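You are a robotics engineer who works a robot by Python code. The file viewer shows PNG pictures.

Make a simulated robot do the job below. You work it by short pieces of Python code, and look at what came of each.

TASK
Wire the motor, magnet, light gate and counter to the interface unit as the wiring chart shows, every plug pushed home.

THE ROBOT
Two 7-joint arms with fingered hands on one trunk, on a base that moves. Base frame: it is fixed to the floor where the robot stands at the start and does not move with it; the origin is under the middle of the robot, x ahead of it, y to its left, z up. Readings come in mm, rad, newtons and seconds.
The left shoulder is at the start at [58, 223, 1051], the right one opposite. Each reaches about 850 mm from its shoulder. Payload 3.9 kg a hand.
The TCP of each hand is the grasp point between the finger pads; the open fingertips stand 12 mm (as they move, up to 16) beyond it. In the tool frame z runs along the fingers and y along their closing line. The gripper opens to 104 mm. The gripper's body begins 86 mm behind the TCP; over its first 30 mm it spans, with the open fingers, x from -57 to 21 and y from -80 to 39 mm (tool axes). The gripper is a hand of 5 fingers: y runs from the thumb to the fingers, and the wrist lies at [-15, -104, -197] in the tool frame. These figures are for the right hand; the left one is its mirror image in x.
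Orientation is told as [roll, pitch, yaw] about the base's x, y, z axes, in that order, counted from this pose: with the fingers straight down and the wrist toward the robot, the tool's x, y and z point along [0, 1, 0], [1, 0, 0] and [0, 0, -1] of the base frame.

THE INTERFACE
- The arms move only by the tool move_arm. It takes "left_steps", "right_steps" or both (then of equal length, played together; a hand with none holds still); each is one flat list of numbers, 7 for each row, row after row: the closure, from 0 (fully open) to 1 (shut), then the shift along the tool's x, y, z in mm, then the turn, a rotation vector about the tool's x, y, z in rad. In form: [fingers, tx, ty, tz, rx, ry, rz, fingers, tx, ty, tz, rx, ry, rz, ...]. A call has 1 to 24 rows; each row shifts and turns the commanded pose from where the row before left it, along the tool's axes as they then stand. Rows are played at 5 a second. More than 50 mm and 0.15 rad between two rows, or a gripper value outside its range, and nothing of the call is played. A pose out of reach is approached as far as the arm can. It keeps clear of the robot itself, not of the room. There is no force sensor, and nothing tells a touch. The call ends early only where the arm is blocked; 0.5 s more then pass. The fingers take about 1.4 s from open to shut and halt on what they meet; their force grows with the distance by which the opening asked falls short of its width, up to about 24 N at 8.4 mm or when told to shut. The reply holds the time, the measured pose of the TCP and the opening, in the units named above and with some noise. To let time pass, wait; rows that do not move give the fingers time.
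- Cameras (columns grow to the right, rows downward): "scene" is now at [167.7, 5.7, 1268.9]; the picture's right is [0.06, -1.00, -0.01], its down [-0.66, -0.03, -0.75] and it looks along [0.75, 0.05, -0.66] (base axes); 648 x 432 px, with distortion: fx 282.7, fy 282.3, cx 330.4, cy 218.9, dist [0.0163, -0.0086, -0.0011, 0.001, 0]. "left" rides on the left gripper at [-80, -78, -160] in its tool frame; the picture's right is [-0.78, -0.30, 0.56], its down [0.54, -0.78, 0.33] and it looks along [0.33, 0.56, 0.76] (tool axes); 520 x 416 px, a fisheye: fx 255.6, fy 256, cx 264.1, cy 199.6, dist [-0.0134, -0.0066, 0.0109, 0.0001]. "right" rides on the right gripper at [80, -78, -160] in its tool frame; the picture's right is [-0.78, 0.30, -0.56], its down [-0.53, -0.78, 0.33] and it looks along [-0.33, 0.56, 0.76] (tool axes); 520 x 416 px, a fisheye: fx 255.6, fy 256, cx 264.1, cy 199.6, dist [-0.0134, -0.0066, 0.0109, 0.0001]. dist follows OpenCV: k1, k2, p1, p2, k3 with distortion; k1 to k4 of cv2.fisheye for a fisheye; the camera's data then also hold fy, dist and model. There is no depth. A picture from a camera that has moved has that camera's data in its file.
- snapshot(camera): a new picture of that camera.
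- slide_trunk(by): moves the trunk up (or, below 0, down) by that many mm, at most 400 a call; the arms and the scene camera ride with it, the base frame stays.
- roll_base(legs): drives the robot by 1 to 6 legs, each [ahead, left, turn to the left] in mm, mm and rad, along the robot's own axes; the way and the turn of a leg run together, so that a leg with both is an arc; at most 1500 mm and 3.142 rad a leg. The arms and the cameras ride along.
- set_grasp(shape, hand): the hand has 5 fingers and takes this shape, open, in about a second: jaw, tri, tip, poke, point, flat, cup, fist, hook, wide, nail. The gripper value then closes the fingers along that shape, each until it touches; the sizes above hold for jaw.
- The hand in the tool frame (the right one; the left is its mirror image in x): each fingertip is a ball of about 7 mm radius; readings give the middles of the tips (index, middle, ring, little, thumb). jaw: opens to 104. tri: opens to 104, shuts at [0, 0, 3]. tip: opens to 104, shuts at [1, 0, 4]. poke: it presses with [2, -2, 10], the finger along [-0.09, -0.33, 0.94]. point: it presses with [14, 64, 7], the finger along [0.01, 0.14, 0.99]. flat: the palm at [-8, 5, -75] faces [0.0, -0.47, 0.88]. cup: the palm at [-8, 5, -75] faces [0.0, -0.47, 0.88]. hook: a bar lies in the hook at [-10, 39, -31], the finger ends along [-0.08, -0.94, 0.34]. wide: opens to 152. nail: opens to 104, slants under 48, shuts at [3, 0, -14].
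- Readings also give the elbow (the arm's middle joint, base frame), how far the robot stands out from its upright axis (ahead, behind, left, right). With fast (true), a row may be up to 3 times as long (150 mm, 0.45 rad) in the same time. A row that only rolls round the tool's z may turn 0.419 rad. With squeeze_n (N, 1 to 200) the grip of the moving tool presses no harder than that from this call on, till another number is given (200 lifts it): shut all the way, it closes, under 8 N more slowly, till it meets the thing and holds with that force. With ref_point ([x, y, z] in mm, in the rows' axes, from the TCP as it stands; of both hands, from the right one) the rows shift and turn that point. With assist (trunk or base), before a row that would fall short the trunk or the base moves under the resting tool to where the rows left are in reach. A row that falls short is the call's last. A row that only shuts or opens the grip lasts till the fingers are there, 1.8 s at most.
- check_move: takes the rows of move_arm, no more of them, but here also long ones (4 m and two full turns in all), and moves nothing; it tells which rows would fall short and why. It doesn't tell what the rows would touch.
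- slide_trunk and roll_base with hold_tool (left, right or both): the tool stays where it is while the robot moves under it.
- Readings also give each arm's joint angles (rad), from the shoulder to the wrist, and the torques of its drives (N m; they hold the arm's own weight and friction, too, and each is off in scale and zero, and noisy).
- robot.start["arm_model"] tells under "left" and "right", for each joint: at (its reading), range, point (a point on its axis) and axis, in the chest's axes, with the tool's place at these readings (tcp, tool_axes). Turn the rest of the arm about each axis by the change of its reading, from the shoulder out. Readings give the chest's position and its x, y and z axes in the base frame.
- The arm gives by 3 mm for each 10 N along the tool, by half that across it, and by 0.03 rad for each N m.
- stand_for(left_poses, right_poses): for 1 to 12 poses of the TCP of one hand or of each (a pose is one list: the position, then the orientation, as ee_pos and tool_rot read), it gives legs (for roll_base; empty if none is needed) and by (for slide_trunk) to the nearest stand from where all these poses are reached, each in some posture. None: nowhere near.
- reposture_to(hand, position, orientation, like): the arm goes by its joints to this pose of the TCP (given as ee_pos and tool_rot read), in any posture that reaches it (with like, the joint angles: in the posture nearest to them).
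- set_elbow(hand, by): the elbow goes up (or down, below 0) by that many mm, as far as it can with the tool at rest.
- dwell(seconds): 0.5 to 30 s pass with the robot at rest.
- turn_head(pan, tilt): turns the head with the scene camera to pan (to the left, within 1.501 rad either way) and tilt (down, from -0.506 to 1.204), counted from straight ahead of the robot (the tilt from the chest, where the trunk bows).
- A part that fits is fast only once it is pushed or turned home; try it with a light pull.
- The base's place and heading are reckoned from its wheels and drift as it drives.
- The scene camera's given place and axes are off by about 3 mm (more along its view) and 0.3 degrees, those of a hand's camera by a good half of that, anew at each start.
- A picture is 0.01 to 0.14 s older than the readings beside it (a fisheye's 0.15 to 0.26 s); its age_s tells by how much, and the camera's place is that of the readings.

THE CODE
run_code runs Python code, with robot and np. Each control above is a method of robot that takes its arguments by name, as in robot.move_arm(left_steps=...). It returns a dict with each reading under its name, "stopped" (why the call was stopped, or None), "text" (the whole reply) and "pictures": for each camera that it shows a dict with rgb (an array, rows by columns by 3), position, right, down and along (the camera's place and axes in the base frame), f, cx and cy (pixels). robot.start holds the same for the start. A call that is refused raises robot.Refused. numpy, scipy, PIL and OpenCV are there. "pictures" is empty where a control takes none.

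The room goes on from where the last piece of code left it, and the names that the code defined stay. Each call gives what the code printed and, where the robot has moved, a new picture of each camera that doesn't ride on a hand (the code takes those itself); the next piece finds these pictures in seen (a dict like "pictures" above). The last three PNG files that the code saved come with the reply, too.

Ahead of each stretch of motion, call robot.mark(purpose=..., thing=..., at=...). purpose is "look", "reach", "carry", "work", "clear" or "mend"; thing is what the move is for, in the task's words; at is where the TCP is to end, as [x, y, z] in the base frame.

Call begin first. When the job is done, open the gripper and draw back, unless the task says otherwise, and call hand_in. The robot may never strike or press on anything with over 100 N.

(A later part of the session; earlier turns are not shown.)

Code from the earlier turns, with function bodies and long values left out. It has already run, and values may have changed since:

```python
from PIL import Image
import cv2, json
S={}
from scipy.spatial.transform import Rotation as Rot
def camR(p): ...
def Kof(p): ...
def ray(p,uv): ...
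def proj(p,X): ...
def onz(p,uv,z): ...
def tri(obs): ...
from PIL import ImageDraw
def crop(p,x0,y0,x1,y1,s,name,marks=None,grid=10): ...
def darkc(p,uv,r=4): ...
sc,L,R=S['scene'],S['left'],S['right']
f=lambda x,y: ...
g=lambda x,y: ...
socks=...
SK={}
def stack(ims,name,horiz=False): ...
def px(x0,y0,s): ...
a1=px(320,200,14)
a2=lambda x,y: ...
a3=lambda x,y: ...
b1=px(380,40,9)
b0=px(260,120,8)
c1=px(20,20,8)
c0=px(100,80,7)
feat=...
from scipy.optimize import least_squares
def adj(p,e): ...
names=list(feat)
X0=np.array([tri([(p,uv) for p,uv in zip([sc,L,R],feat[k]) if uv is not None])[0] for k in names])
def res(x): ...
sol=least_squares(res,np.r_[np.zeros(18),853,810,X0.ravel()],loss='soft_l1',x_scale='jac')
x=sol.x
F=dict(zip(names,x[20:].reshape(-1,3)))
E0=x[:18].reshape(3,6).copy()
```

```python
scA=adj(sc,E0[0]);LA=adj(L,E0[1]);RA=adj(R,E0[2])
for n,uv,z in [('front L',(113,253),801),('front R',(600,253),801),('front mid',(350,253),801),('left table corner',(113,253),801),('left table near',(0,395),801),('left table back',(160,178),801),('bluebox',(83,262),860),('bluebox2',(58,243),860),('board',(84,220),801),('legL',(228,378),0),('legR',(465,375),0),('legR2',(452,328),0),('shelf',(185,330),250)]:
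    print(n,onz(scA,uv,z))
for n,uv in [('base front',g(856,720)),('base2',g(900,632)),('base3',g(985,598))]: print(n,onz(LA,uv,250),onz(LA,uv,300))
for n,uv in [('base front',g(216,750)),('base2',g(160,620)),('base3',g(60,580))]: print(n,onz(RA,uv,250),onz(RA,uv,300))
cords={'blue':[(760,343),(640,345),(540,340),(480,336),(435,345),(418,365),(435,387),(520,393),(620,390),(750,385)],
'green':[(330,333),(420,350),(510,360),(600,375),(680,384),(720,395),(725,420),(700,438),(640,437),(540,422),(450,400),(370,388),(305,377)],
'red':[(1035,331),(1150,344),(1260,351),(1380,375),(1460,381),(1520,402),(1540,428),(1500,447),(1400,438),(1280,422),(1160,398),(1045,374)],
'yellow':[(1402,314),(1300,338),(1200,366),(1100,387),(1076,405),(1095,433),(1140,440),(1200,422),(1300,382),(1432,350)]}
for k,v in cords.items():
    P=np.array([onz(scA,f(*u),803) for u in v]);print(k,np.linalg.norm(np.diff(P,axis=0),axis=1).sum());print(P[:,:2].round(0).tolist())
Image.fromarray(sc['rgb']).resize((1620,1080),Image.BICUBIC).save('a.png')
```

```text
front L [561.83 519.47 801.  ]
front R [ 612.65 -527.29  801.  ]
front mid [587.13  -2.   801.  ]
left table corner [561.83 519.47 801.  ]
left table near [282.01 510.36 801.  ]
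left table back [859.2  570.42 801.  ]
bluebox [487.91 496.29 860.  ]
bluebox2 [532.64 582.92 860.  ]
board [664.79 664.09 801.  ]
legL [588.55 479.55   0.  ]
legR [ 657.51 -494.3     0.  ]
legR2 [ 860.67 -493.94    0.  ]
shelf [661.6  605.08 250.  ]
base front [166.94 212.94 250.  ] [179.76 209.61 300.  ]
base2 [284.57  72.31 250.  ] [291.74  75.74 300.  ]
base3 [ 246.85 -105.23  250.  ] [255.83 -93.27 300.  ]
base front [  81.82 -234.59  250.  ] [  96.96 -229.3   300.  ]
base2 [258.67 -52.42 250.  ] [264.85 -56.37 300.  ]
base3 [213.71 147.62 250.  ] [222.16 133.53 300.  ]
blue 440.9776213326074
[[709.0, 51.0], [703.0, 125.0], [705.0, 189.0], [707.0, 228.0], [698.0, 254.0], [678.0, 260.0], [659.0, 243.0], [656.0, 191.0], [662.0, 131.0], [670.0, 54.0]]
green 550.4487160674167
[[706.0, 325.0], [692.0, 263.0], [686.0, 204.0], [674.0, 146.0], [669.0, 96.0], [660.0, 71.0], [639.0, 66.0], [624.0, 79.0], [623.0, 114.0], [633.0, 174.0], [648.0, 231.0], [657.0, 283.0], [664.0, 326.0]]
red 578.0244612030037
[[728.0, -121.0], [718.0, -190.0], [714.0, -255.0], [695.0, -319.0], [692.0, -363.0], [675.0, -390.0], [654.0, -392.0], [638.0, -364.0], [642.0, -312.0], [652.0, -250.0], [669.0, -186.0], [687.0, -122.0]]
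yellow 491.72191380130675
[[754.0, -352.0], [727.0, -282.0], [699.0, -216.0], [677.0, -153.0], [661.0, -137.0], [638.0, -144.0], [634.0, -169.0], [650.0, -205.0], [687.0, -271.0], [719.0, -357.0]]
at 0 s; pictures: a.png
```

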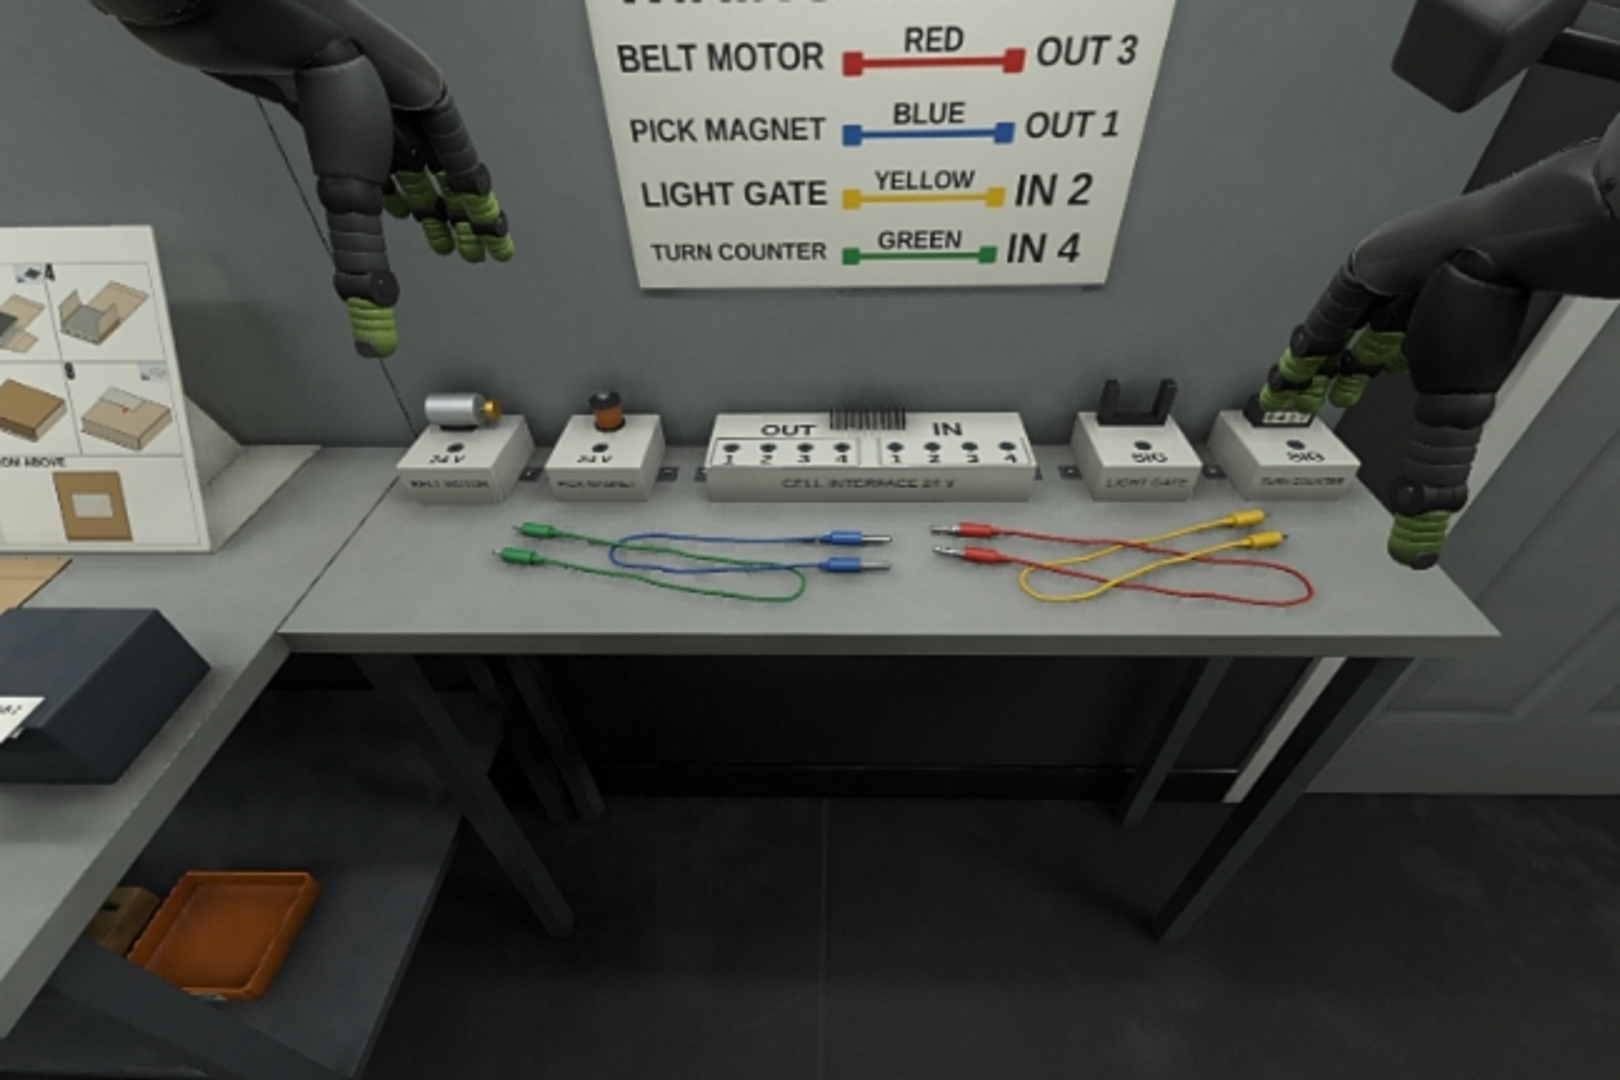

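```python
AM=robot.start['arm_model']
R0=np.array([[0,1,0],[1,0,0],[0,0,-1.]]).T
def rpy2R(r): return Rot.from_euler('xyz',r).as_matrix()@R0
def R2rpy(Rm): return Rot.from_matrix(Rm@R0.T).as_euler('xyz')
def rv(v): return Rot.from_rotvec(v).as_matrix()
def rod(a,t):
    K=np.array([[0,-a[2],a[1]],[a[2],0,-a[0]],[-a[1],a[0],0]]);return np.eye(3)+np.sin(t)*K+(1-np.cos(t))*K@K
for h in AM:
    for k in ['at','range','point','axis','tcp','tool_axes']: AM[h][k]=np.array(AM[h][k],float)
def fk(h,q):
    m=AM[h];Rm=np.eye(3);t=np.zeros(3);pts=[];ax=[]
    for i in range(7):
        a=m['axis'][i]/np.linalg.norm(m['axis'][i]);p=m['point'][i]
        pts.append(Rm@p+t);ax.append(Rm@a)
        Ri=rod(a,q[i]-m['at'][i]);t=t+Rm@(p-Ri@p);Rm=Rm@Ri
    return Rm@m['tcp']+t,Rm@m['tool_axes'].T,np.array(pts),np.array(ax)
def chest_of(r): return np.array(r['chest position']),np.array(r['chest axes']).T
C0=chest_of(robot.start)
for h in AM:
    p,Rm,pts,ax=fk(h,robot.start[h+'_joint angles']);print(C0[0]+C0[1]@p,R2rpy(C0[1]@Rm),C0[0]+C0[1]@pts[3], C0[0]+C0[1].T@p)
print(robot.start['chest axes'])
```

```text
[ 508.76  224.67 1133.42] [ 0. -0.  0.] [ 304.23  430.53 1117.65] [ 455.87  224.68 1291.39]
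[ 455.91 -208.42 1077.38] [-0. -0.  0.] [ 283.13 -456.49 1093.58] [ 424.62 -208.41 1221.02]
[[0.9857, 0.0, -0.1685], [0.0, 1.0, 0.0001], [0.1685, 0.0, 0.9857]]
at 0 s; pictures: none, as the robot has not moved
```

```python
DN=np.array([0,0,-1.])
SG={'right':1,'left':-1}
def a_tool(h,phi): return np.array([SG[h]*np.sin(phi),0,np.cos(phi)])
def R_pick(h,u,phi):
    u=np.array(u,float);u/=np.linalg.norm(u)
    z=np.cos(phi)*u+np.sin(phi)*DN;x=SG[h]*(np.sin(phi)*u-np.cos(phi)*DN);return np.stack([x,np.cross(z,x),z],1)
def R_ins(h,psi,phi):
    hh=np.array([np.cos(psi),np.sin(psi),0]);z=np.cos(phi)*DN+np.sin(phi)*hh;x=SG[h]*(np.sin(phi)*DN-np.cos(phi)*hh);return np.stack([x,np.cross(z,x),z],1)
def ik(h,P,Rt,C,q0,it=120,null=0.03):
    m=AM[h];lo,hi=m['range'].T;q=np.array(q0,float);Pc=C[1].T@(P-C[0]);Rc=C[1].T@Rt;mid=(lo+hi)/2
    for k in range(it):
        p,Rm,pts,ax=fk(h,q)
        e=np.r_[(Pc-p)/300,Rot.from_matrix(Rc@Rm.T).as_rotvec()]
        J=np.r_[np.cross(ax,p-pts).T/300,ax.T]
        Jp=J.T@np.linalg.inv(J@J.T+1e-3*np.eye(6))
        u=(q-mid)/((hi-lo)/2)
        dq=Jp@e+(np.eye(7)-Jp@J)@(-null*4*u**5)*(k<it-15)
        dq*=min(1,0.3/np.abs(dq).max()) if np.abs(dq).max()>0 else 1
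        q=np.clip(q+dq,lo+.01,hi-.01)
    p,Rm,pts,ax=fk(h,q)
    return q,np.linalg.norm(Pc-p),np.linalg.norm(Rot.from_matrix(Rc@Rm.T).as_rotvec()),np.minimum(q-lo,hi-q).min(),C[0]+C[1]@pts[3],C[0]+C[1]@pts[5]
def chest_at(bx,by,th,dz=0):
    Rz=rv([0,0,th]);return np.array([bx,by,dz])+Rz@(C0[0]-[2.1,-2.7,0]),Rz@C0[1]
phi=np.radians(60)
def test(h,P,Rt,C,lab):
    q,e,er,mg,el,wr=ik(h,np.array(P,float),Rt,C,AM[h]['at'],it=60)
    print(f'{lab:22s} err {e:5.1f} {er:.2f} margin {mg:.2f} q',q,'el',el.round(0),'wr',wr.round(0))
for bx,by in [(0,0),(150,0),(220,0)]:
    C=chest_at(bx,by,0);print('base',bx,by)
    test('left',[666,34,809],R_pick('left',[0,-1,0],phi),C,'pick blue')
    for s in ['magnet','o1']:
        for psi in [0,30,60]:
            test('left',F[s]+[0,0,22],R_ins('left',np.radians(psi),phi),C,f'{s} {psi}')
```

```text
base 0 0
pick blue              err   0.0 0.00 margin 0.81 q [ 1.29  0.41 -1.07  1.34  0.92 -0.96  0.99] el [336. 342. 926.] wr [562. 146. 972.]
magnet 0               err   0.0 0.00 margin 0.68 q [ 1.34  0.52 -0.67  0.71  1.72 -0.91 -2.24] el [329. 379. 953.] wr [630. 400. 982.]
magnet 30              err   0.0 0.00 margin 1.06 q [ 1.46  0.66 -1.28  1.12  0.84 -0.48 -0.7 ] el [317. 413. 983.] wr [600. 305. 982.]
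magnet 60              err   0.0 0.00 margin 0.84 q [ 1.51  0.44 -1.35  1.01  0.27 -0.95  0.02] el [354. 348. 988.] wr [622. 207. 982.]
o1 0                   err   0.0 0.00 margin 0.82 q [ 1.39  0.42 -1.    0.89  1.65 -0.63 -1.88] el [347. 346. 958.] wr [636. 260. 982.]
o1 30                  err   0.0 0.00 margin 0.80 q [ 1.49  0.4  -1.33  1.1   0.51 -0.64 -0.35] el [357. 336. 980.] wr [606. 164. 982.]
o1 60                  err   0.0 0.00 margin 0.50 q [ 1.56  0.1  -1.42  0.78  0.24 -1.04  0.12] el [379. 239. 997.] wr [627.  66. 982.]
base 150 0
pick blue              err   0.0 0.00 margin 0.51 q [ 1.14  0.65 -1.1   2.    0.7  -1.15  1.41] el [434. 412. 906.] wr [562. 146. 972.]
magnet 0               err   0.0 0.00 margin 0.90 q [ 1.11  1.08 -0.92  1.62  1.79 -0.57 -1.78] el [348. 509. 962.] wr [630. 400. 982.]
magnet 30              err   0.0 0.00 margin 0.65 q [ 1.28  1.05 -1.21  1.86  0.47 -0.71 -0.24] el [370. 502. 979.] wr [600. 305. 982.]
magnet 60              err   0.0 0.00 margin 0.67 q [ 1.44  0.8  -1.4   1.8   0.22 -1.34  0.23] el [439. 448. 985.] wr [622. 207. 982.]
o1 0                   err   0.0 0.00 margin 0.77 q [ 1.39  0.88 -1.31  1.74  1.12 -0.44 -0.98] el [416. 468. 980.] wr [636. 260. 982.]
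o1 30                  err   0.0 0.00 margin 0.66 q [ 1.39  0.71 -1.34  1.85  0.29 -1.01 -0.04] el [453. 425. 966.] wr [606. 164. 982.]
o1 60                  err   0.0 0.00 margin 0.46 q [ 1.57  0.42 -1.56  1.65  0.25 -1.54  0.37] el [508. 344. 999.] wr [627.  66. 982.]
base 220 0
pick blue              err   0.0 0.00 margin 0.26 q [ 1.08  0.72 -1.13  2.25  0.6  -1.25  1.56] el [484. 430. 900.] wr [562. 146. 972.]
magnet 0               err   0.0 0.00 margin 0.62 q [ 1.08  1.31 -1.02  1.89  1.8  -0.41 -1.69] el [361. 539. 998.] wr [630. 400. 982.]
magnet 30              err   0.0 0.00 margin 0.38 q [ 1.21  1.21 -1.2   2.13  0.37 -0.78 -0.1 ] el [394. 527. 990.] wr [600. 305. 982.]
magnet 60              err   0.0 0.00 margin 0.43 q [ 1.42  0.92 -1.43  2.08  0.19 -1.49  0.3 ] el [481. 475. 987.] wr [622. 207. 982.]
o1 0                   err   0.0 0.00 margin 0.49 q [ 1.29  1.02 -1.25  2.02  0.86 -0.51 -0.72] el [447. 496. 975.] wr [636. 260. 982.]
o1 30                  err   0.0 0.00 margin 0.39 q [ 1.36  0.8  -1.37  2.12  0.22 -1.17  0.06] el [502. 448. 965.] wr [606. 164. 982.]
o1 60                  err   0.0 0.00 margin 0.28 q [ 1.63  0.48 -1.67  1.93  0.29 -1.72  0.52] el [ 573.  362. 1017.] wr [627.  66. 982.]
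at 0 s; pictures: none, as the robot has not moved
```

```python
jobs={'blue':('left',[666,34,809],[0,-1,0],['magnet','o1']),
'yellow':('left',[735,-370,809],[.25,-1,0],['gate','i2']),
'red':('right',[700,-105,809],[.1,1,0],['motor','o3']),
'green':('right',[700,340,809],[.15,1,0],['counter','i4'])}
def sc_(h,P,Rt,C):
    q,e,er,mg,el,wr=ik(h,np.array(P,float),Rt,C,AM[h]['at'],it=40)
    return mg if e<2 and er<.01 else -e/100
for bx,by,th in [(150,0,0),(220,0,0),(200,120,0),(200,-150,0),(150,0,.35),(150,0,-.35),(200,60,.3),(200,-60,-.3)]:
    C=chest_at(bx,by,th);print('base',bx,by,th)
    for k,(h,P,u,ss) in jobs.items():
        s=f'  {k:7s} pick {sc_(h,P,R_pick(h,u,phi),C):5.2f}'
        for so in ss:
            s+=f' | {so:8s}'+' '.join(f'{sc_(h,F[so]+[0,0,22],R_ins(h,-SG[h]*np.radians(ps),phi),C):5.2f}' for ps in [-30,0,30,60])
        print(s)
```

```text
base 150 0 0
  blue    pick  0.51 | magnet   0.54  0.90  0.65  0.67 | o1       0.78  0.77  0.66  0.47
  yellow  pick -2.72 | gate     0.04  0.03 -1.45 -4.24 | i2       0.75  0.75  0.51  0.16
  red     pick  0.53 | motor   -2.70 -3.78 -5.27 -5.98 | o3       0.03  0.04  0.27  0.06
  green   pick -0.87 | counter -2.21 -0.97  0.04  0.08 | i4      -0.90  0.04  0.02  0.33
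base 220 0 0
  blue    pick  0.26 | magnet   0.62  0.62  0.38  0.43 | o1       0.84  0.49  0.39  0.29
  yellow  pick -1.73 | gate     0.15  0.14 -1.35 -3.27 | i2       0.89  0.69  0.54  0.22
  red     pick  0.30 | motor   -2.10 -3.19 -4.69 -6.41 | o3       0.01 -0.02  0.26  0.09
  green   pick -0.49 | counter -1.95 -0.87  0.01  0.01 | i4      -0.81 -0.01 -0.09  0.33
base 200 120 0
  blue    pick  0.51 | magnet   0.84  0.55  0.43  0.35 | o1       0.88  0.60  0.62  0.29
  yellow  pick -4.53 | gate    -1.56 -1.77 -3.56 -5.68 | i2       0.57  0.45  0.16 -1.54
  red     pick  0.44 | motor    0.02 -0.56 -2.35 -4.46 | o3      -0.76  0.01  0.07  0.42
  green   pick  0.33 | counter -0.69 -1.33 -0.73  0.01 | i4      -0.91 -0.64 -0.03  0.12
base 200 -150 0
  blue    pick  0.32 | magnet   0.28  0.53  0.69  0.59 | o1       0.59  0.73  0.49  0.53
  yellow  pick  0.25 | gate     0.70  0.60  0.33 -0.35 | i2       0.93  0.61  0.56  0.32
  red     pick  0.30 | motor   -5.11 -5.14 -7.29 -7.04 | o3       0.10  0.15 -0.29 -2.07
  green   pick -3.90 | counter -1.03 -0.69  0.01  0.09 | i4       0.01  0.01  0.16  0.26
base 150 0 0.35
  blue    pick  0.61 | magnet   0.20  0.90  0.91  0.68 | o1       0.50  0.75  0.62  0.34
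  yellow  pick -4.19 | gate    -8.07 -3.20 -4.13 -5.78 | i2       0.13  0.24  0.03 -1.92
  red     pick  0.30 | motor   -0.36 -1.22 -3.01 -3.66 | o3       0.01  0.01  0.17  0.41
  green   pick  0.39 | counter  0.35 -0.99  0.01  0.02 | i4      -0.83 -0.02 -0.10  0.19
base 150 0 -0.35
  blue    pick  0.22 | magnet   0.03  0.50  0.40  0.41 | o1       0.46  0.49  0.36  0.31
  yellow  pick  0.19 | gate     0.74  0.60  0.28 -1.18 | i2       0.84  0.62  0.62  0.25
  red     pick  0.65 | motor   -4.49 -5.13 -6.31 -7.45 | o3       0.09  0.14 -0.36 -2.30
  green   pick -3.11 | counter -2.62 -1.69  0.14  0.24 | i4      -1.52  0.09  0.11  0.18
base 200 60 0.3
  blue    pick  0.59 | magnet   0.64  0.89  0.70  0.60 | o1       0.69  0.82  0.62  0.31
  yellow  pick -4.50 | gate    -2.26 -3.28 -4.37 -5.85 | i2       0.16  0.24 -0.20 -2.32
  red     pick  0.19 | motor    0.21  0.09 -1.14 -3.61 | o3      -0.65 -0.04  0.09  0.34
  green   pick  0.39 | counter -1.91 -1.86  0.01 -0.05 | i4      -0.86 -0.36 -0.15  0.08
base 200 -60 -0.3
  blue    pick  0.07 | magnet   0.05  0.53  0.35  0.29 | o1       0.14  0.40  0.21  0.31
  yellow  pick  0.34 | gate     0.90  0.73  0.43  0.05 | i2       0.64  0.40  0.45  0.14
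  red     pick  0.46 | motor   -4.87 -5.46 -6.69 -7.84 | o3       0.08  0.12 -0.60 -2.46
  green   pick -3.50 | counter -2.01 -0.90  0.06  0.13 | i4       0.01  0.04  0.10  0.16
at 0 s; pictures: none, as the robot has not moved
```

```python
def ik(h,P,Rt,C,q0,w=0.02,qref=None):
    m=AM[h];lo,hi=m['range'].T;Pc=C[1].T@(np.array(P,float)-C[0]);Rc=C[1].T@Rt;mid=(lo+hi)/2;hw=(hi-lo)/2
    def fr(q):
        p,Rm,pts,ax=fk(h,q);u=(q-mid)/hw
        return np.r_[(p-Pc)/300,Rot.from_matrix(Rm@Rc.T).as_rotvec(),(w*u**3 if qref is None else w*.3*(q-qref))]
    def jac(q):
        p,Rm,pts,ax=fk(h,q);u=(q-mid)/hw
        return np.r_[np.cross(ax,p-pts).T/300,ax.T,(np.diag(w*3*u**2/hw) if qref is None else w*.3*np.eye(7))]
    q=least_squares(fr,np.clip(q0,lo+.02,hi-.02),jac,bounds=(lo+.01,hi-.01),max_nfev=60).x
    p,Rm,pts,ax=fk(h,q)
    return q,np.linalg.norm(Pc-p),np.linalg.norm(Rot.from_matrix(Rc@Rm.T).as_rotvec()),np.minimum(q-lo,hi-q).min(),C[0]+C[1]@pts[3],C[0]+C[1]@pts[5]
seed=np.array([1.4,.6,-1.2,1.5,.6,-.9,0.])
print(ik('right',[666,-34,809],R_pick('right',[0,1,0],phi),chest_at(150,0,0),seed))
def sc_(h,P,Rt,C):
    q,e,er,mg,el,wr=ik(h,np.array(P,float),Rt,C,seed)
    return mg if e<2 and er<.01 else -e/100
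for bx,by,th in [(150,0,0),(220,0,0),(200,120,0),(150,-150,0),(150,-250,0),(150,0,.35),(150,0,-.35),(200,100,.3),(200,-60,-.3)]:
    C=chest_at(bx,by,th);print('base',bx,by,th)
    for k,(h,P,u,ss) in jobs.items():
        s=f'  {k:7s} pick {sc_(h,P,R_pick(h,u,phi),C):5.2f}'
        for so in ss:
            s+=f' | {so:8s}'+' '.join(f'{sc_(h,F[so]+[0,0,22],R_ins(h,-SG[h]*np.radians(ps),phi),C):5.2f}' for ps in [-30,0,30,60])
        print(s)
```

```text
(array([ 1.18,  0.7 , -1.16,  2.01,  0.73, -1.11,  1.43]), np.float64(0.031598530965545366), np.float64(7.654725090641374e-05), np.float64(0.5042458365819131), array([ 433.29, -414.93,  919.54]), array([ 561.55, -145.5 ,  972.33]))
base 150 0 0
  blue    pick  0.51 | magnet   0.84  0.90  0.65  0.64 | o1       0.82  0.77  0.66  0.44
  yellow  pick -0.64 | gate     0.06  0.03 -0.49 -1.10 | i2       0.68  0.70  0.49  0.16
  red     pick  0.57 | motor   -0.98 -1.15 -1.58 -2.13 | o3       0.67  0.68  0.46  0.13
  green   pick -0.22 | counter -0.18  0.77  1.00  0.92 | i4       0.79  0.83  0.73  0.46
base 220 0 0
  blue    pick  0.26 | magnet   0.95  0.62  0.38  0.43 | o1       0.84  0.49  0.39  0.30
  yellow  pick -0.50 | gate     0.27  0.14 -0.34 -0.98 | i2       0.83  0.69  0.54  0.23
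  red     pick  0.31 | motor   -0.70 -0.97 -1.47 -2.05 | o3       0.82  0.69  0.50  0.19
  green   pick -0.13 | counter  0.48  0.83  0.72  0.63 | i4       0.86  0.54  0.45  0.32
base 200 120 0
  blue    pick  0.51 | magnet   0.80  0.55  0.43  0.34 | o1       0.88  0.60  0.62  0.31
  yellow  pick -1.46 | gate    -0.50 -0.70 -1.19 -1.77 | i2       0.54  0.44  0.16 -0.38
  red     pick  0.44 | motor    0.12 -0.08 -0.65 -1.28 | o3       0.89  0.60  0.61  0.32
  green   pick  0.33 | counter -0.44  0.49  1.14  0.93 | i4       0.97  0.72  0.51  0.51
base 150 -150 0
  blue    pick  0.50 | magnet  -0.04  0.81  0.88  0.79 | o1       0.80  0.94  0.68  0.67
  yellow  pick  0.23 | gate     0.53  0.52  0.28 -0.20 | i2       0.88  0.82  0.76  0.42
  red     pick  0.70 | motor   -2.28 -2.42 -2.74 -3.18 | o3       0.35  0.27 -0.08 -0.72
  green   pick -1.37 | counter  0.78  1.03  0.78  0.69 | i4       0.74  0.81  0.63  0.33
base 150 -250 0
  blue    pick  0.62 | magnet  -0.47  0.69  1.17  0.97 | o1       0.47  0.89  0.82  0.77
  yellow  pick  0.53 | gate     0.70  0.76  0.57  0.26 | i2       0.73  0.84  0.69  0.50
  red     pick  0.54 | motor   -3.18 -3.30 -3.57 -3.94 | o3      -0.13 -0.24 -0.74 -1.34
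  green   pick -2.21 | counter  0.70  0.91  0.76  0.54 | i4       0.58  0.58  0.34 -0.08
base 150 0 0.35
  blue    pick  0.64 | magnet   0.24  0.79  0.85  0.65 | o1       0.47  0.69  0.60  0.33
  yellow  pick -1.63 | gate    -1.00 -1.05 -1.41 -1.94 | i2       0.16  0.24  0.03 -0.58
  red     pick  0.30 | motor   -0.02 -0.17 -0.70 -1.31 | o3       0.84  0.62  0.56  0.29
  green   pick  0.38 | counter  0.16  0.76  0.79  0.67 | i4       0.91  0.54  0.42  0.33
base 150 0 -0.35
  blue    pick  0.22 | magnet   0.03  0.67  0.40  0.41 | o1       0.86  0.49  0.36  0.31
  yellow  pick  0.20 | gate     0.69  0.57  0.28 -0.33 | i2       0.84  0.62  0.58  0.29
  red     pick  0.75 | motor   -2.14 -2.24 -2.55 -3.00 | o3       0.17  0.23  0.01 -0.63
  green   pick -1.17 | counter -0.57  0.43  0.91  0.78 | i4       0.42  0.65  0.55  0.28
base 200 100 0.3
  blue    pick  0.49 | magnet   0.73  0.85  0.70  0.51 | o1       0.58  0.68  0.50  0.20
  yellow  pick -2.13 | gate    -1.32 -1.45 -1.84 -2.36 | i2       0.15  0.12 -0.31 -0.93
  red     pick  0.24 | motor    0.50  0.32 -0.09 -0.73 | o3       0.63  0.37  0.38  0.24
  green   pick  0.48 | counter -0.22  0.58  0.94  0.71 | i4       0.90  0.49  0.28  0.36
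base 200 -60 -0.3
  blue    pick  0.07 | magnet   0.86  0.66  0.35  0.29 | o1       0.78  0.40  0.22  0.30
  yellow  pick  0.35 | gate     0.83  0.69  0.43  0.05 | i2       0.64  0.40  0.45  0.25
  red     pick  0.67 | motor   -2.29 -2.43 -2.75 -3.20 | o3       0.24  0.21 -0.11 -0.75
  green   pick -1.37 | counter -0.04  0.92  0.95  0.88 | i4       0.59  0.72  0.55  0.27
at 0 s; pictures: none, as the robot has not moved
```

```python
for uv in [g(742,686),g(722,830),g(790,778),g(690,595)]:
    print(ray(RA,uv),[onz(RA,uv,z).round(0) for z in [0,400,800]])
crop(R,300,260,460,416,6,'a.png')
crop(L,0,260,280,416,5,'b.png')
```

```text
[ 0.13 -0.83 -0.54] [array([  687., -2022.,     0.]), array([  588., -1410.,   400.]), array([ 489., -798.,  800.])]
[-0.14 -0.84 -0.52] [array([   46., -2141.,     0.]), array([  154., -1490.,   400.]), array([ 262., -840.,  800.])]
[-0.03 -0.9  -0.44] [array([  296., -2659.,     0.]), array([  323., -1841.,   400.]), array([  351., -1023.,   800.])]
[ 0.29 -0.72 -0.63] [array([  956., -1559.,     0.]), array([  770., -1097.,   400.]), array([ 584., -634.,  800.])]
at 0 s; pictures: a.png, b.png
```

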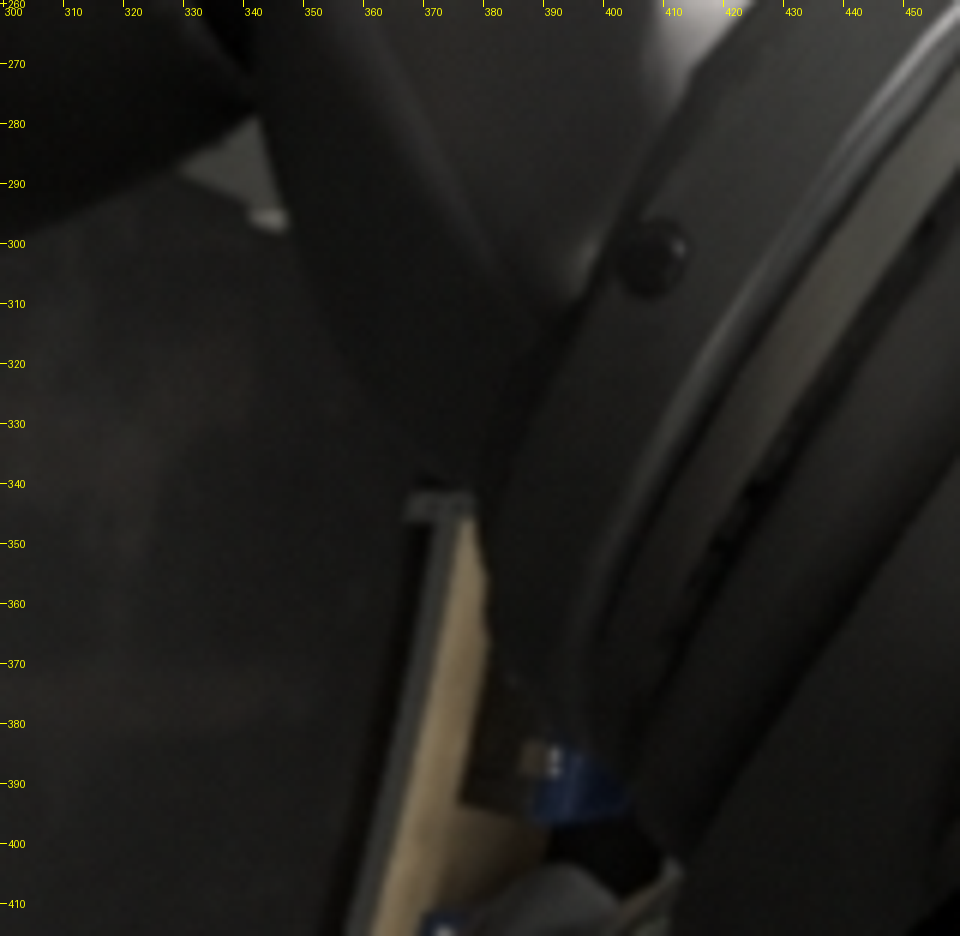

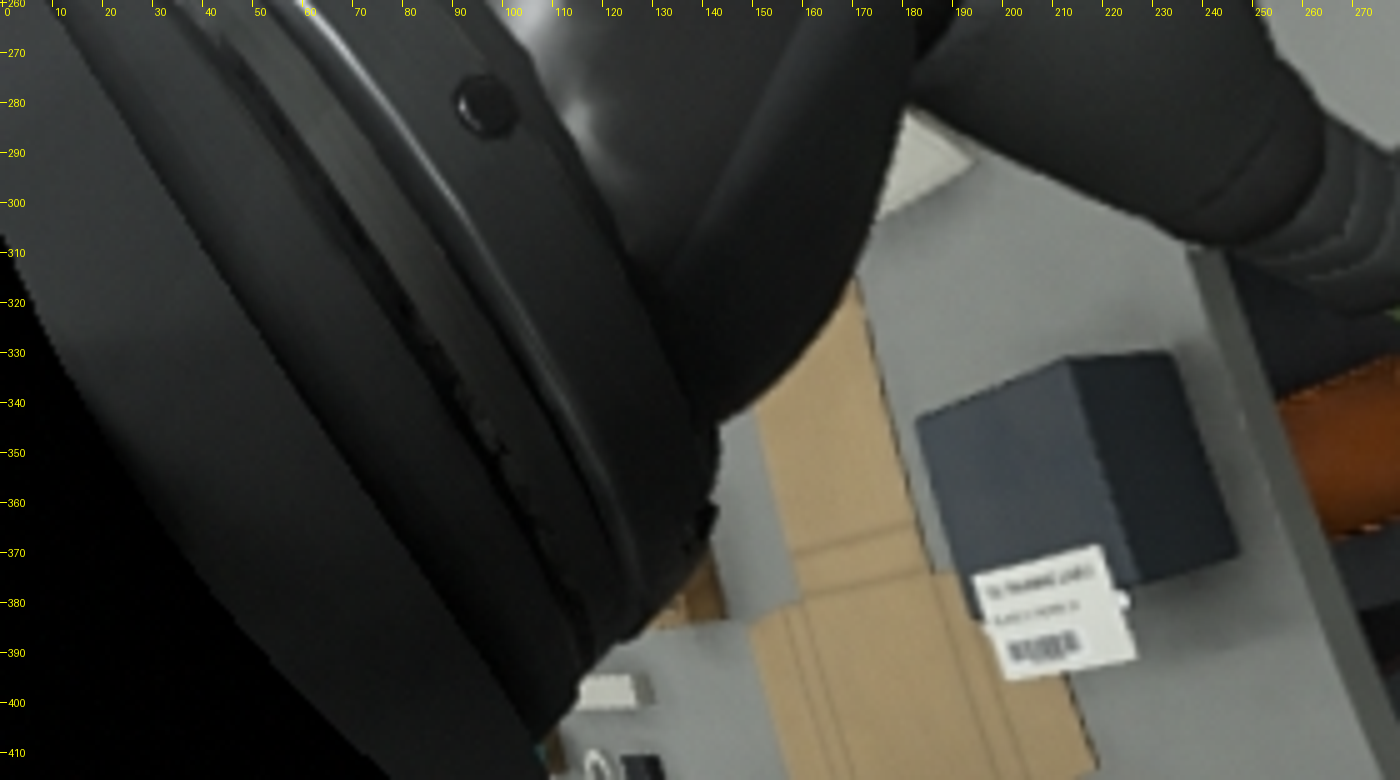

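```python
robot.mark(purpose="reach",thing="blue lead's plug",at=[705,33,808])
r=robot.roll_base(legs=[[150,-200,0]]);print(r['text'])
r=robot.set_grasp(shape='tip',hand='left');print(r['text'])
def snap(*cs):
    out=[]
    for c in cs:
        r=robot.snapshot(camera=c);p=r['pictures'][c];p['r']={k:v for k,v in r.items() if k not in('pictures','text')};p['cam']=c;out.append(p)
    return out if len(out)>1 else out[0]
s1,l1,r1=snap('scene','left','right')
Image.fromarray(s1['rgb']).resize((1620,1080),Image.BICUBIC).save('a.png')
Image.fromarray(l1['rgb']).resize((1040,832),Image.BICUBIC).save('b.png')
Image.fromarray(r1['rgb']).resize((1040,832),Image.BICUBIC).save('c.png')
print(l1['r'].keys())
```

```text
time: 2.3
left_ee_pos: [660.7, 21.9, 1131.4]
left_tool_rot: [-0.002, 0.005, 0.003]
left_grip_width: 103.6
left_shape: jaw
left_fingertips: [[-6.2, 57.7, 3.2], [11.0, 59.0, 3.5], [27.8, 60.5, -0.4], [43.8, 57.1, -18.6], [0.3, -58.7, 1.3]]
left_joint angles: [1.951, 0.726, -0.904, 1.702, 1.279, -1.962, 0.812]
left_joint torques: [12.88, -0.38, 3.17, -0.7, -0.43, 0.47, -0.13]
left_elbow: [452.6, 229.8, 1118.4]
right_ee_pos: [608.2, -410.3, 1073.8]
right_tool_rot: [0.003, 0.005, 0.0]
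right_grip_width: 103.4
right_shape: jaw
right_fingertips: [[6.8, 58.3, 3.2], [-10.6, 59.4, 4.9], [-28.6, 58.3, 0.6], [-42.8, 57.6, -18.8], [0.0, -58.9, 1.8]]
right_joint angles: [1.868, 0.846, -0.918, 2.021, -1.775, 1.934, -2.115]
right_joint torques: [13.05, -1.29, 5.31, -1.66, -0.59, -0.55, 0.19]
right_elbow: [433.3, -657.9, 1090.9]
trunk travel left (down, up): [-175.0, 216.0]
robot x, y, heading: [150.8, -200.4, 0.006]
stands out: [588.0, 423.0, 508.0, 536.0]
chest position: [170.2, -201.7, 1055.7]
chest axes: [[0.9856, 0.0032, -0.1691], [-0.0031, 1.0, 0.0006], [0.1691, -0.0001, 0.9856]]
head pan, tilt: [0.063, 0.553]
time: 3.2
left_ee_pos: [660.4, 23.5, 1131.2]
left_tool_rot: [-0.001, 0.001, 0.005]
left_grip_width: 97.8
left_shape: tip
left_fingertips: [[0.9, 57.8, 2.5], [8.7, -2.9, -45.9], [25.3, -5.1, -51.9], [37.0, -8.6, -57.0], [0.3, -58.7, 1.3]]
left_joint angles: [1.951, 0.726, -0.904, 1.703, 1.279, -1.962, 0.813]
left_joint torques: [12.3, -1.19, 2.93, -1.06, -0.54, 0.62, -0.2]
left_elbow: [452.6, 229.8, 1118.4]
right_ee_pos: [608.1, -410.7, 1074.4]
right_tool_rot: [0.001, 0.004, 0.002]
right_grip_width: 103.4
right_shape: jaw
right_fingertips: [[6.8, 58.3, 3.2], [-10.6, 59.4, 4.9], [-28.6, 58.3, 0.6], [-42.8, 57.6, -18.8], [0.0, -58.9, 1.8]]
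right_joint angles: [1.868, 0.846, -0.918, 2.021, -1.777, 1.932, -2.115]
right_joint torques: [12.28, -0.97, 4.83, -1.95, -0.67, -0.62, 0.04]
right_elbow: [433.3, -657.9, 1090.9]
trunk travel left (down, up): [-175.0, 216.0]
robot x, y, heading: [150.8, -200.4, 0.006]
stands out: [578.0, 424.0, 509.0, 535.0]
chest position: [169.3, -201.2, 1055.9]
chest axes: [[0.9857, 0.0032, -0.1684], [-0.0033, 1.0, 0.0], [0.1684, 0.0005, 0.9857]]
head pan, tilt: [0.063, 0.553]
dict_keys(['stopped', 'taken'])
at 4 s; pictures: scene, a.png, b.png, c.png
```

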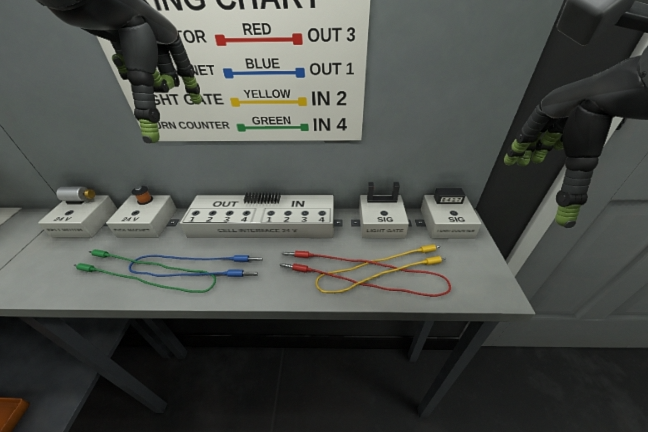

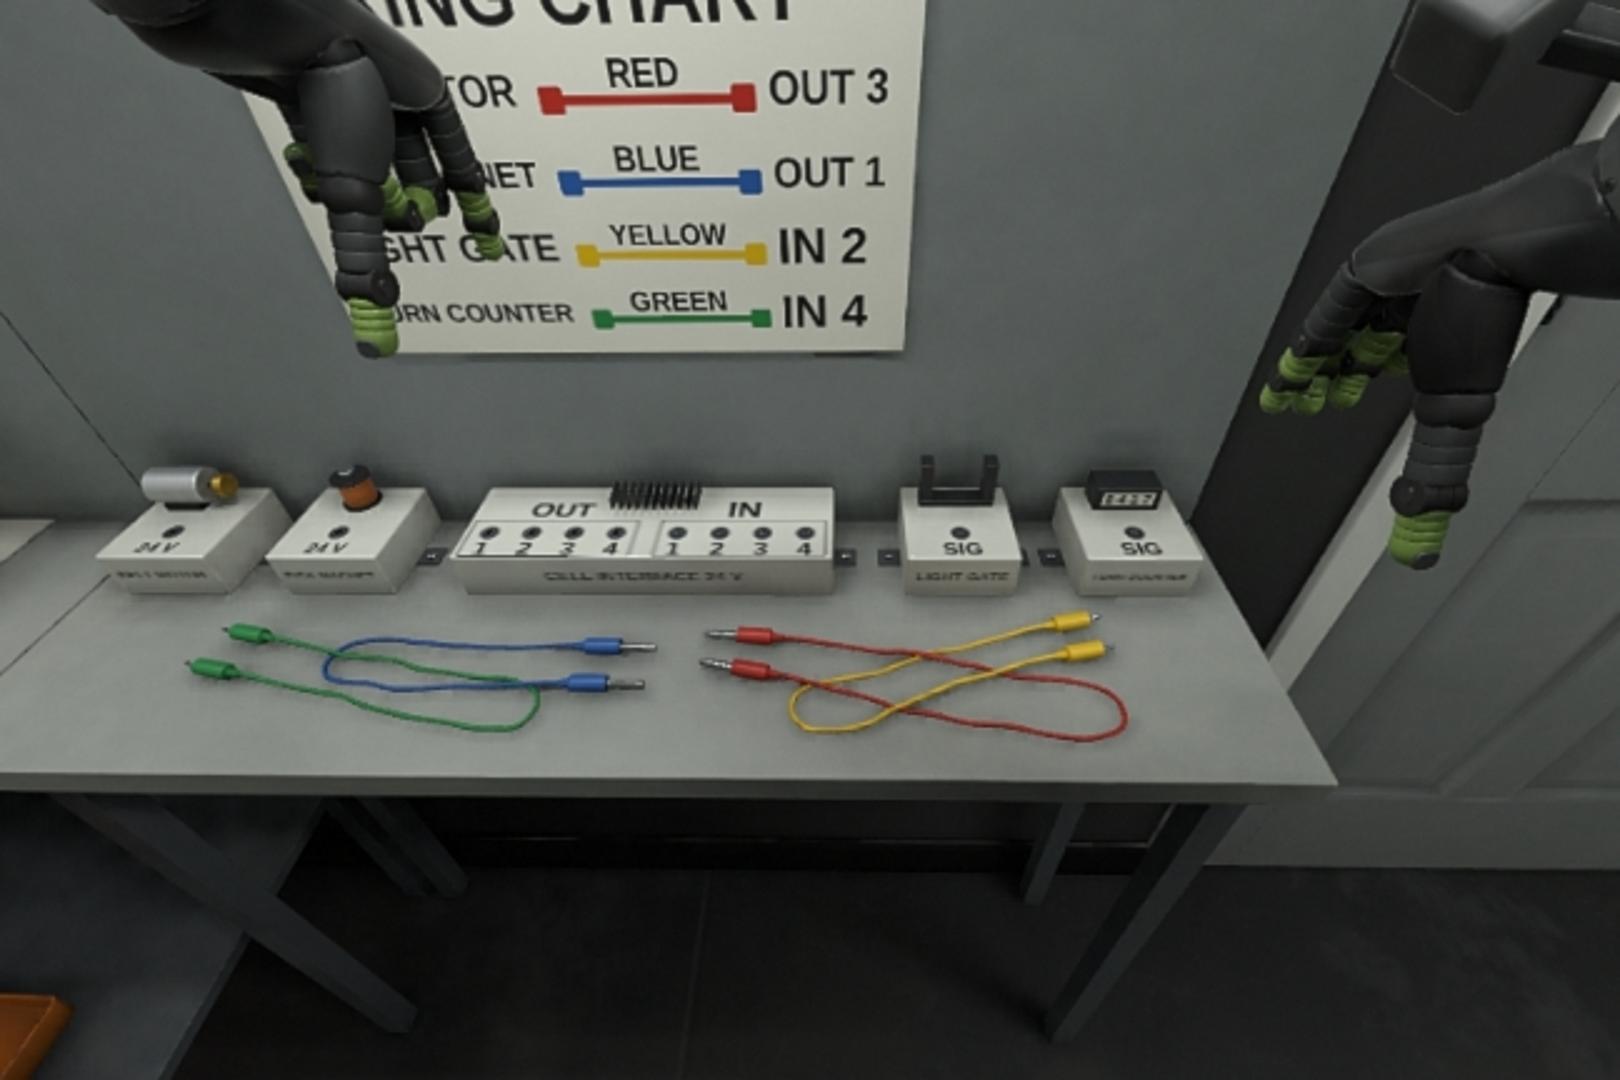

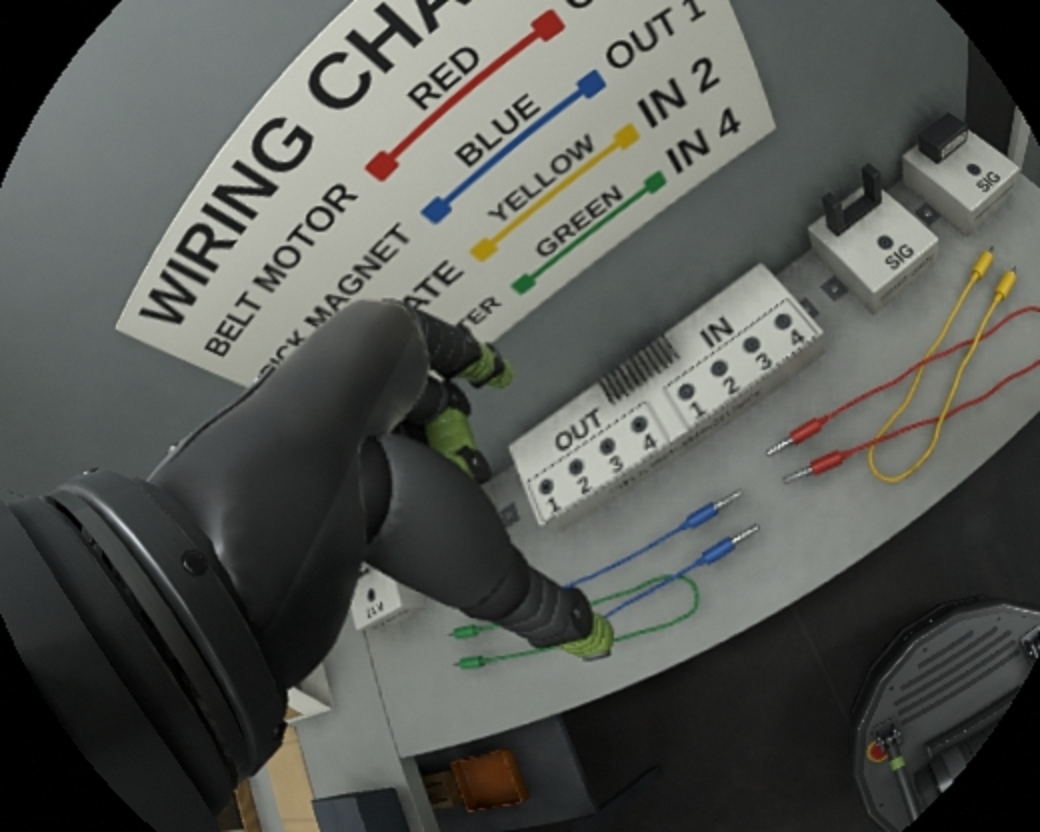

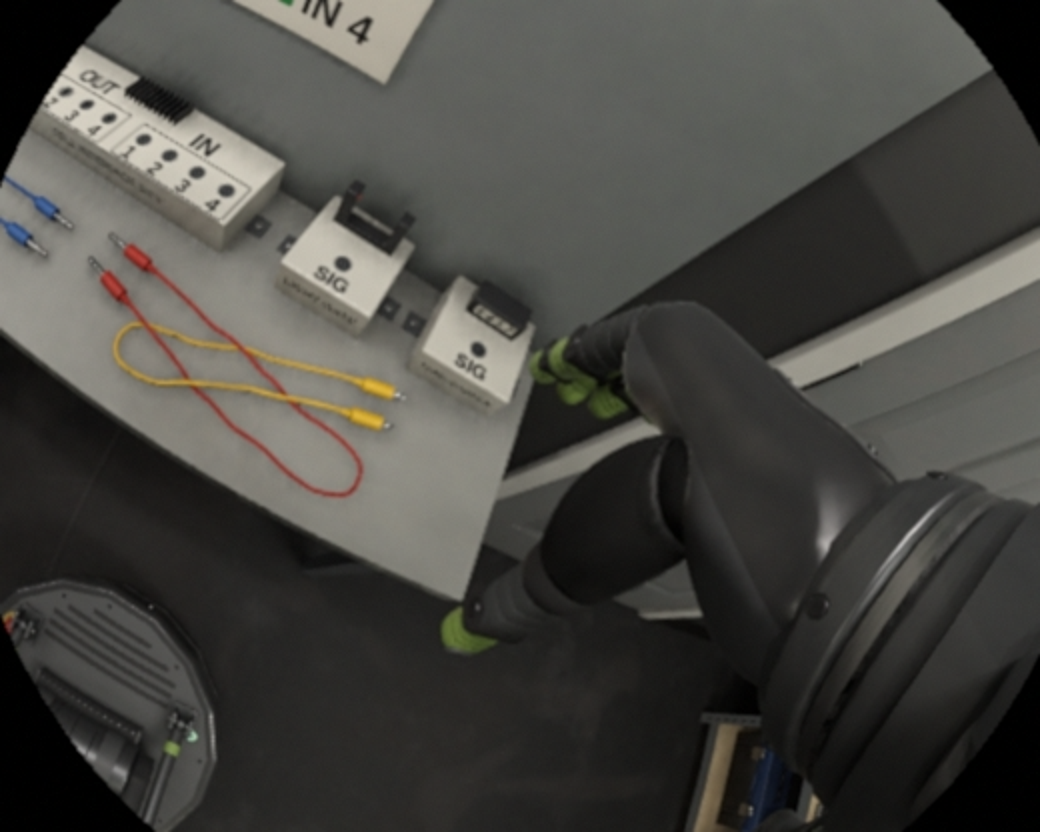

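```python
last=r
for i in range(3):
    p=snap('left');print(p['position'],p['along']*1000,p['r'])
def pose(r,h): return np.array(r[h+'_ee_pos'],float),rpy2R(r[h+'_tool_rot'])
P,Rt=pose(last,'left')
tips=np.array(last['left_fingertips'])
W=P+tips@Rt.T
stack([crop(s1,100,20,220,150,7,None,proj(adj(s1,E0[0]),W)),crop(l1,180,130,320,260,7,None,proj(adj(l1,E0[1]),W))],'a.png',True)
print((l1['position']-P)@Rt, Rt.T@camR(l1))
```

```text
[ 582.9  -58.1 1290.6] [ 552.6  336.5 -762.4] {'stopped': None, 'taken': ''}
[ 582.9  -58.1 1290.6] [ 552.6  336.5 -762.5] {'stopped': None, 'taken': ''}
[ 582.9  -58.1 1290.6] [ 552.6  336.5 -762.4] {'stopped': None, 'taken': ''}
[ -81.37  -78.07 -159.14] [[-0.78  0.54  0.33]
 [-0.3  -0.78  0.56]
 [ 0.56  0.33  0.76]]
at 6 s; pictures: a.png
```

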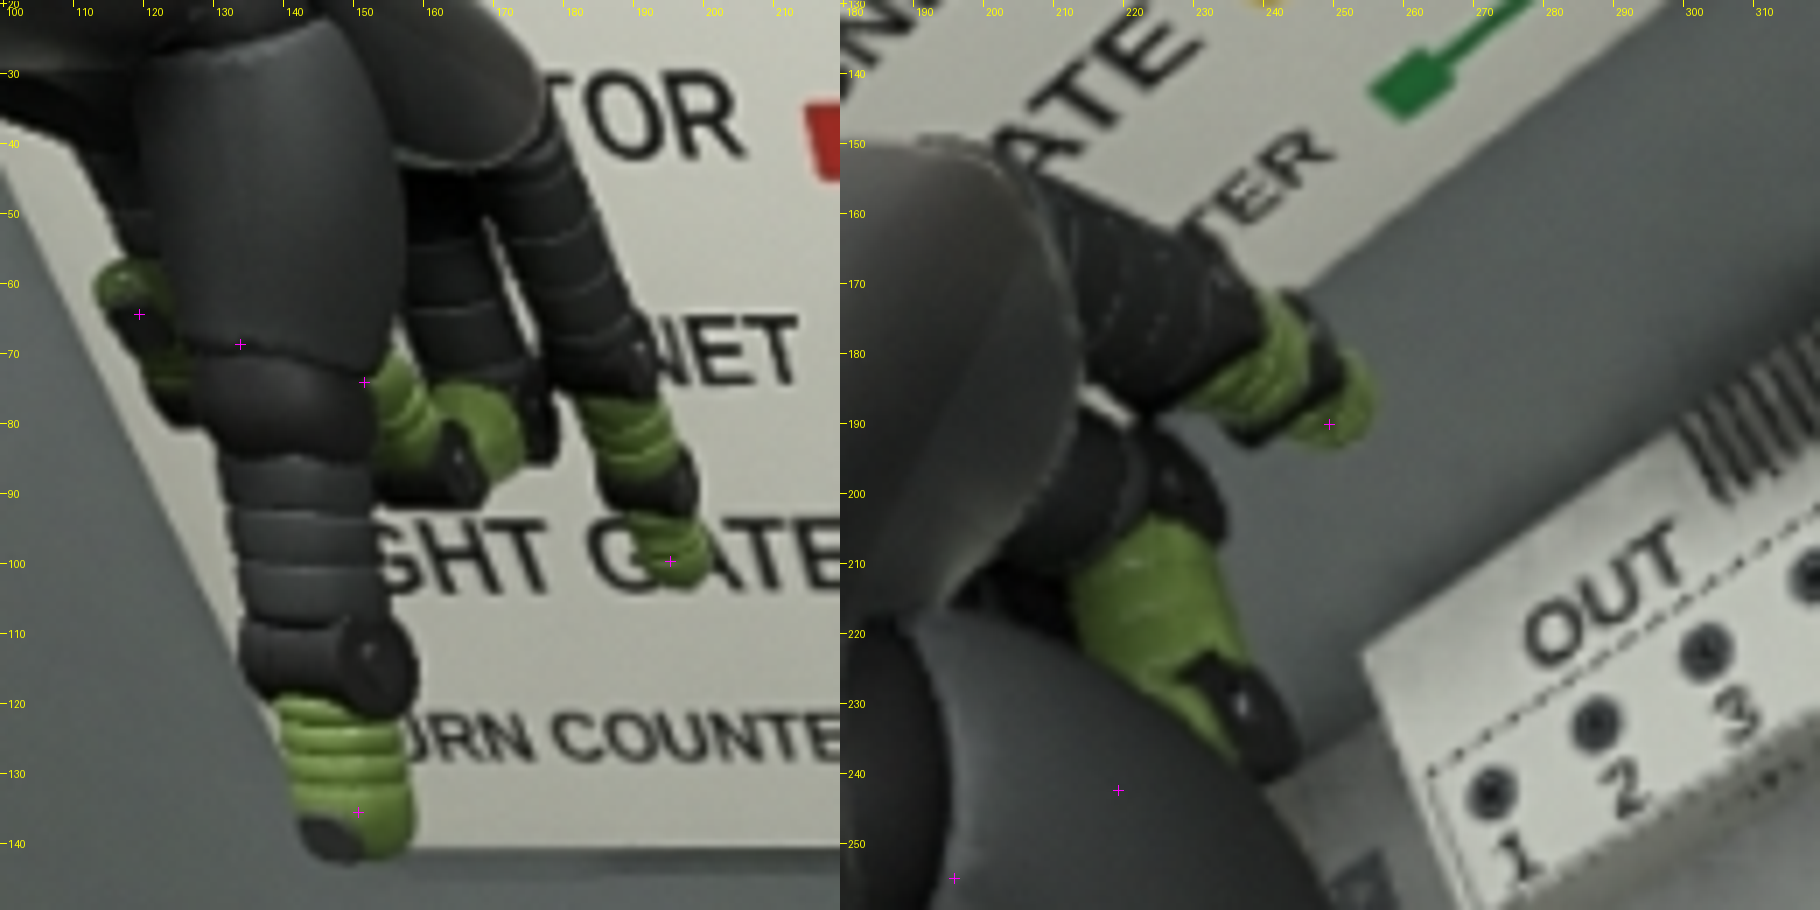

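```python
s1A=adj(s1,E0[0]);l1A=adj(l1,E0[1]);r1A=adj(r1,E0[2])
for n,a,b in [('mid DIP',(165.5,85.5),(237,230)),('mid PIP',(176.5,79),(227,197)),('idx PIP',(191,70),(234,167)),('idx DIP',(197.5,87),(249,178)),('thumb IP',(153,113),(291,303))]:
    X,e=tri([(s1A,a),(l1A,b)]);print(n,(X-P)@Rt,e)
def visible(p,X):
    uv=proj(p,X)[0];return 5<uv[0]<p['rgb'].shape[1]-6 and 5<uv[1]<p['rgb'].shape[0]-6
SN=list(socks)
for nm,p in [('s',s1A),('l',l1A),('r',r1A)]:
    for k in SN:
        if visible(p,F[k]):
            uv=proj(p,F[k])[0];d=darkc(p,uv,4);print(nm,k,d-uv,onz(p,d,848.5)-F[k])
pl=[F[k] for k in F if '_' in k]
crop(s1,60,200,480,310,4,'a.png',proj(s1A,pl),grid=20)
crop(l1,300,110,520,310,6,'b.png',proj(l1A,pl))
```

```text
mid DIP [  3.54   7.48 -30.76] [array([0.5, 0.1]), array([-0.5,  0.6])]
mid PIP [  5.02  38.   -29.72] [array([0.5, 0. ]), array([-0.5,  0.6])]
idx PIP [-12.05  50.51 -37.27] [array([ 1.2, -0.2]), array([-1.1,  1.7])]
idx DIP [-11.29  52.64 -15.95] [array([ 0.3, -0. ]), array([-0.3,  0.4])]
thumb IP [-10.34 -51.65 -20.5 ] [array([1.9, 0.2]), array([-1.9,  2.1])]
s motor [-1.11  0.53] [-1.95  1.26 -0.05]
s magnet [-0.83  0.4 ] [-1.54  1.07  0.01]
s o1 [-0.63  0.2 ] [-0.88  1.11  0.05]
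s o2 [-0.53  0.21] [-0.86  0.91  0.03]
s o3 [-0.57  0.22] [-0.86  1.04  0.  ]
s o4 [-0.47  0.21] [-0.81  0.87 -0.01]
s i1 [-0.38  0.29] [-1.06  0.65 -0.02]
s i2 [-0.34  0.48] [-1.72  0.47 -0.04]
s i3 [-0.31  0.51] [-1.85  0.45 -0.02]
s i4 [-0.24  0.44] [-1.54  0.39 -0.07]
s gate [-0.14  0.19] [-0.82  0.34  0.07]
s counter [-0.42  0.05] [-0.12  0.88 -0.12]
l motor [-0.33  0.65] [-1.3   1.88 -0.05]
l magnet [0.96 0.42] [-2.19 -2.55  0.01]
l o1 [-0.16  0.29] [-0.46  0.5   0.05]
l o2 [-0.09  0.25] [-0.41  0.31  0.03]
l o3 [-0.02  0.18] [-0.33  0.14  0.  ]
l o4 [-0.    0.21] [-0.38  0.14 -0.01]
l i1 [ 0.08 -0.11] [ 0.11 -0.3  -0.02]
l i2 [ 0.09 -0.02] [-0.04 -0.22 -0.04]
l i3 [0.17 0.02] [-0.22 -0.3  -0.02]
l i4 [ 0.09 -0.17] [ 0.24 -0.41 -0.07]
l gate [-0.13 -0.28] [ 0.66 -0.25  0.07]
l counter [-0.57 -0.18] [ 1.27  0.59 -0.12]
r o1 [-0.18  0.08] [-0.41  0.15  0.05]
r o2 [-0.45  1.63] [-3.98 -3.96  0.03]
r o3 [-0.4   1.58] [-3.71 -3.55  0.  ]
r o4 [-0.34  1.58] [-3.56 -3.33 -0.01]
r i1 [-0.38  1.56] [-3.5  -2.79 -0.02]
r i2 [-0.34  1.53] [-3.33 -2.53 -0.04]
r i3 [-0.37  1.56] [-3.4  -2.27 -0.02]
r i4 [-0.25  1.48] [-3.03 -2.08 -0.07]
r gate [-0.14  1.07] [-2.2  -1.09  0.07]
r counter [-0.33  0.42] [-1.18  0.18 -0.12]
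at 6 s; pictures: a.png, b.png
```

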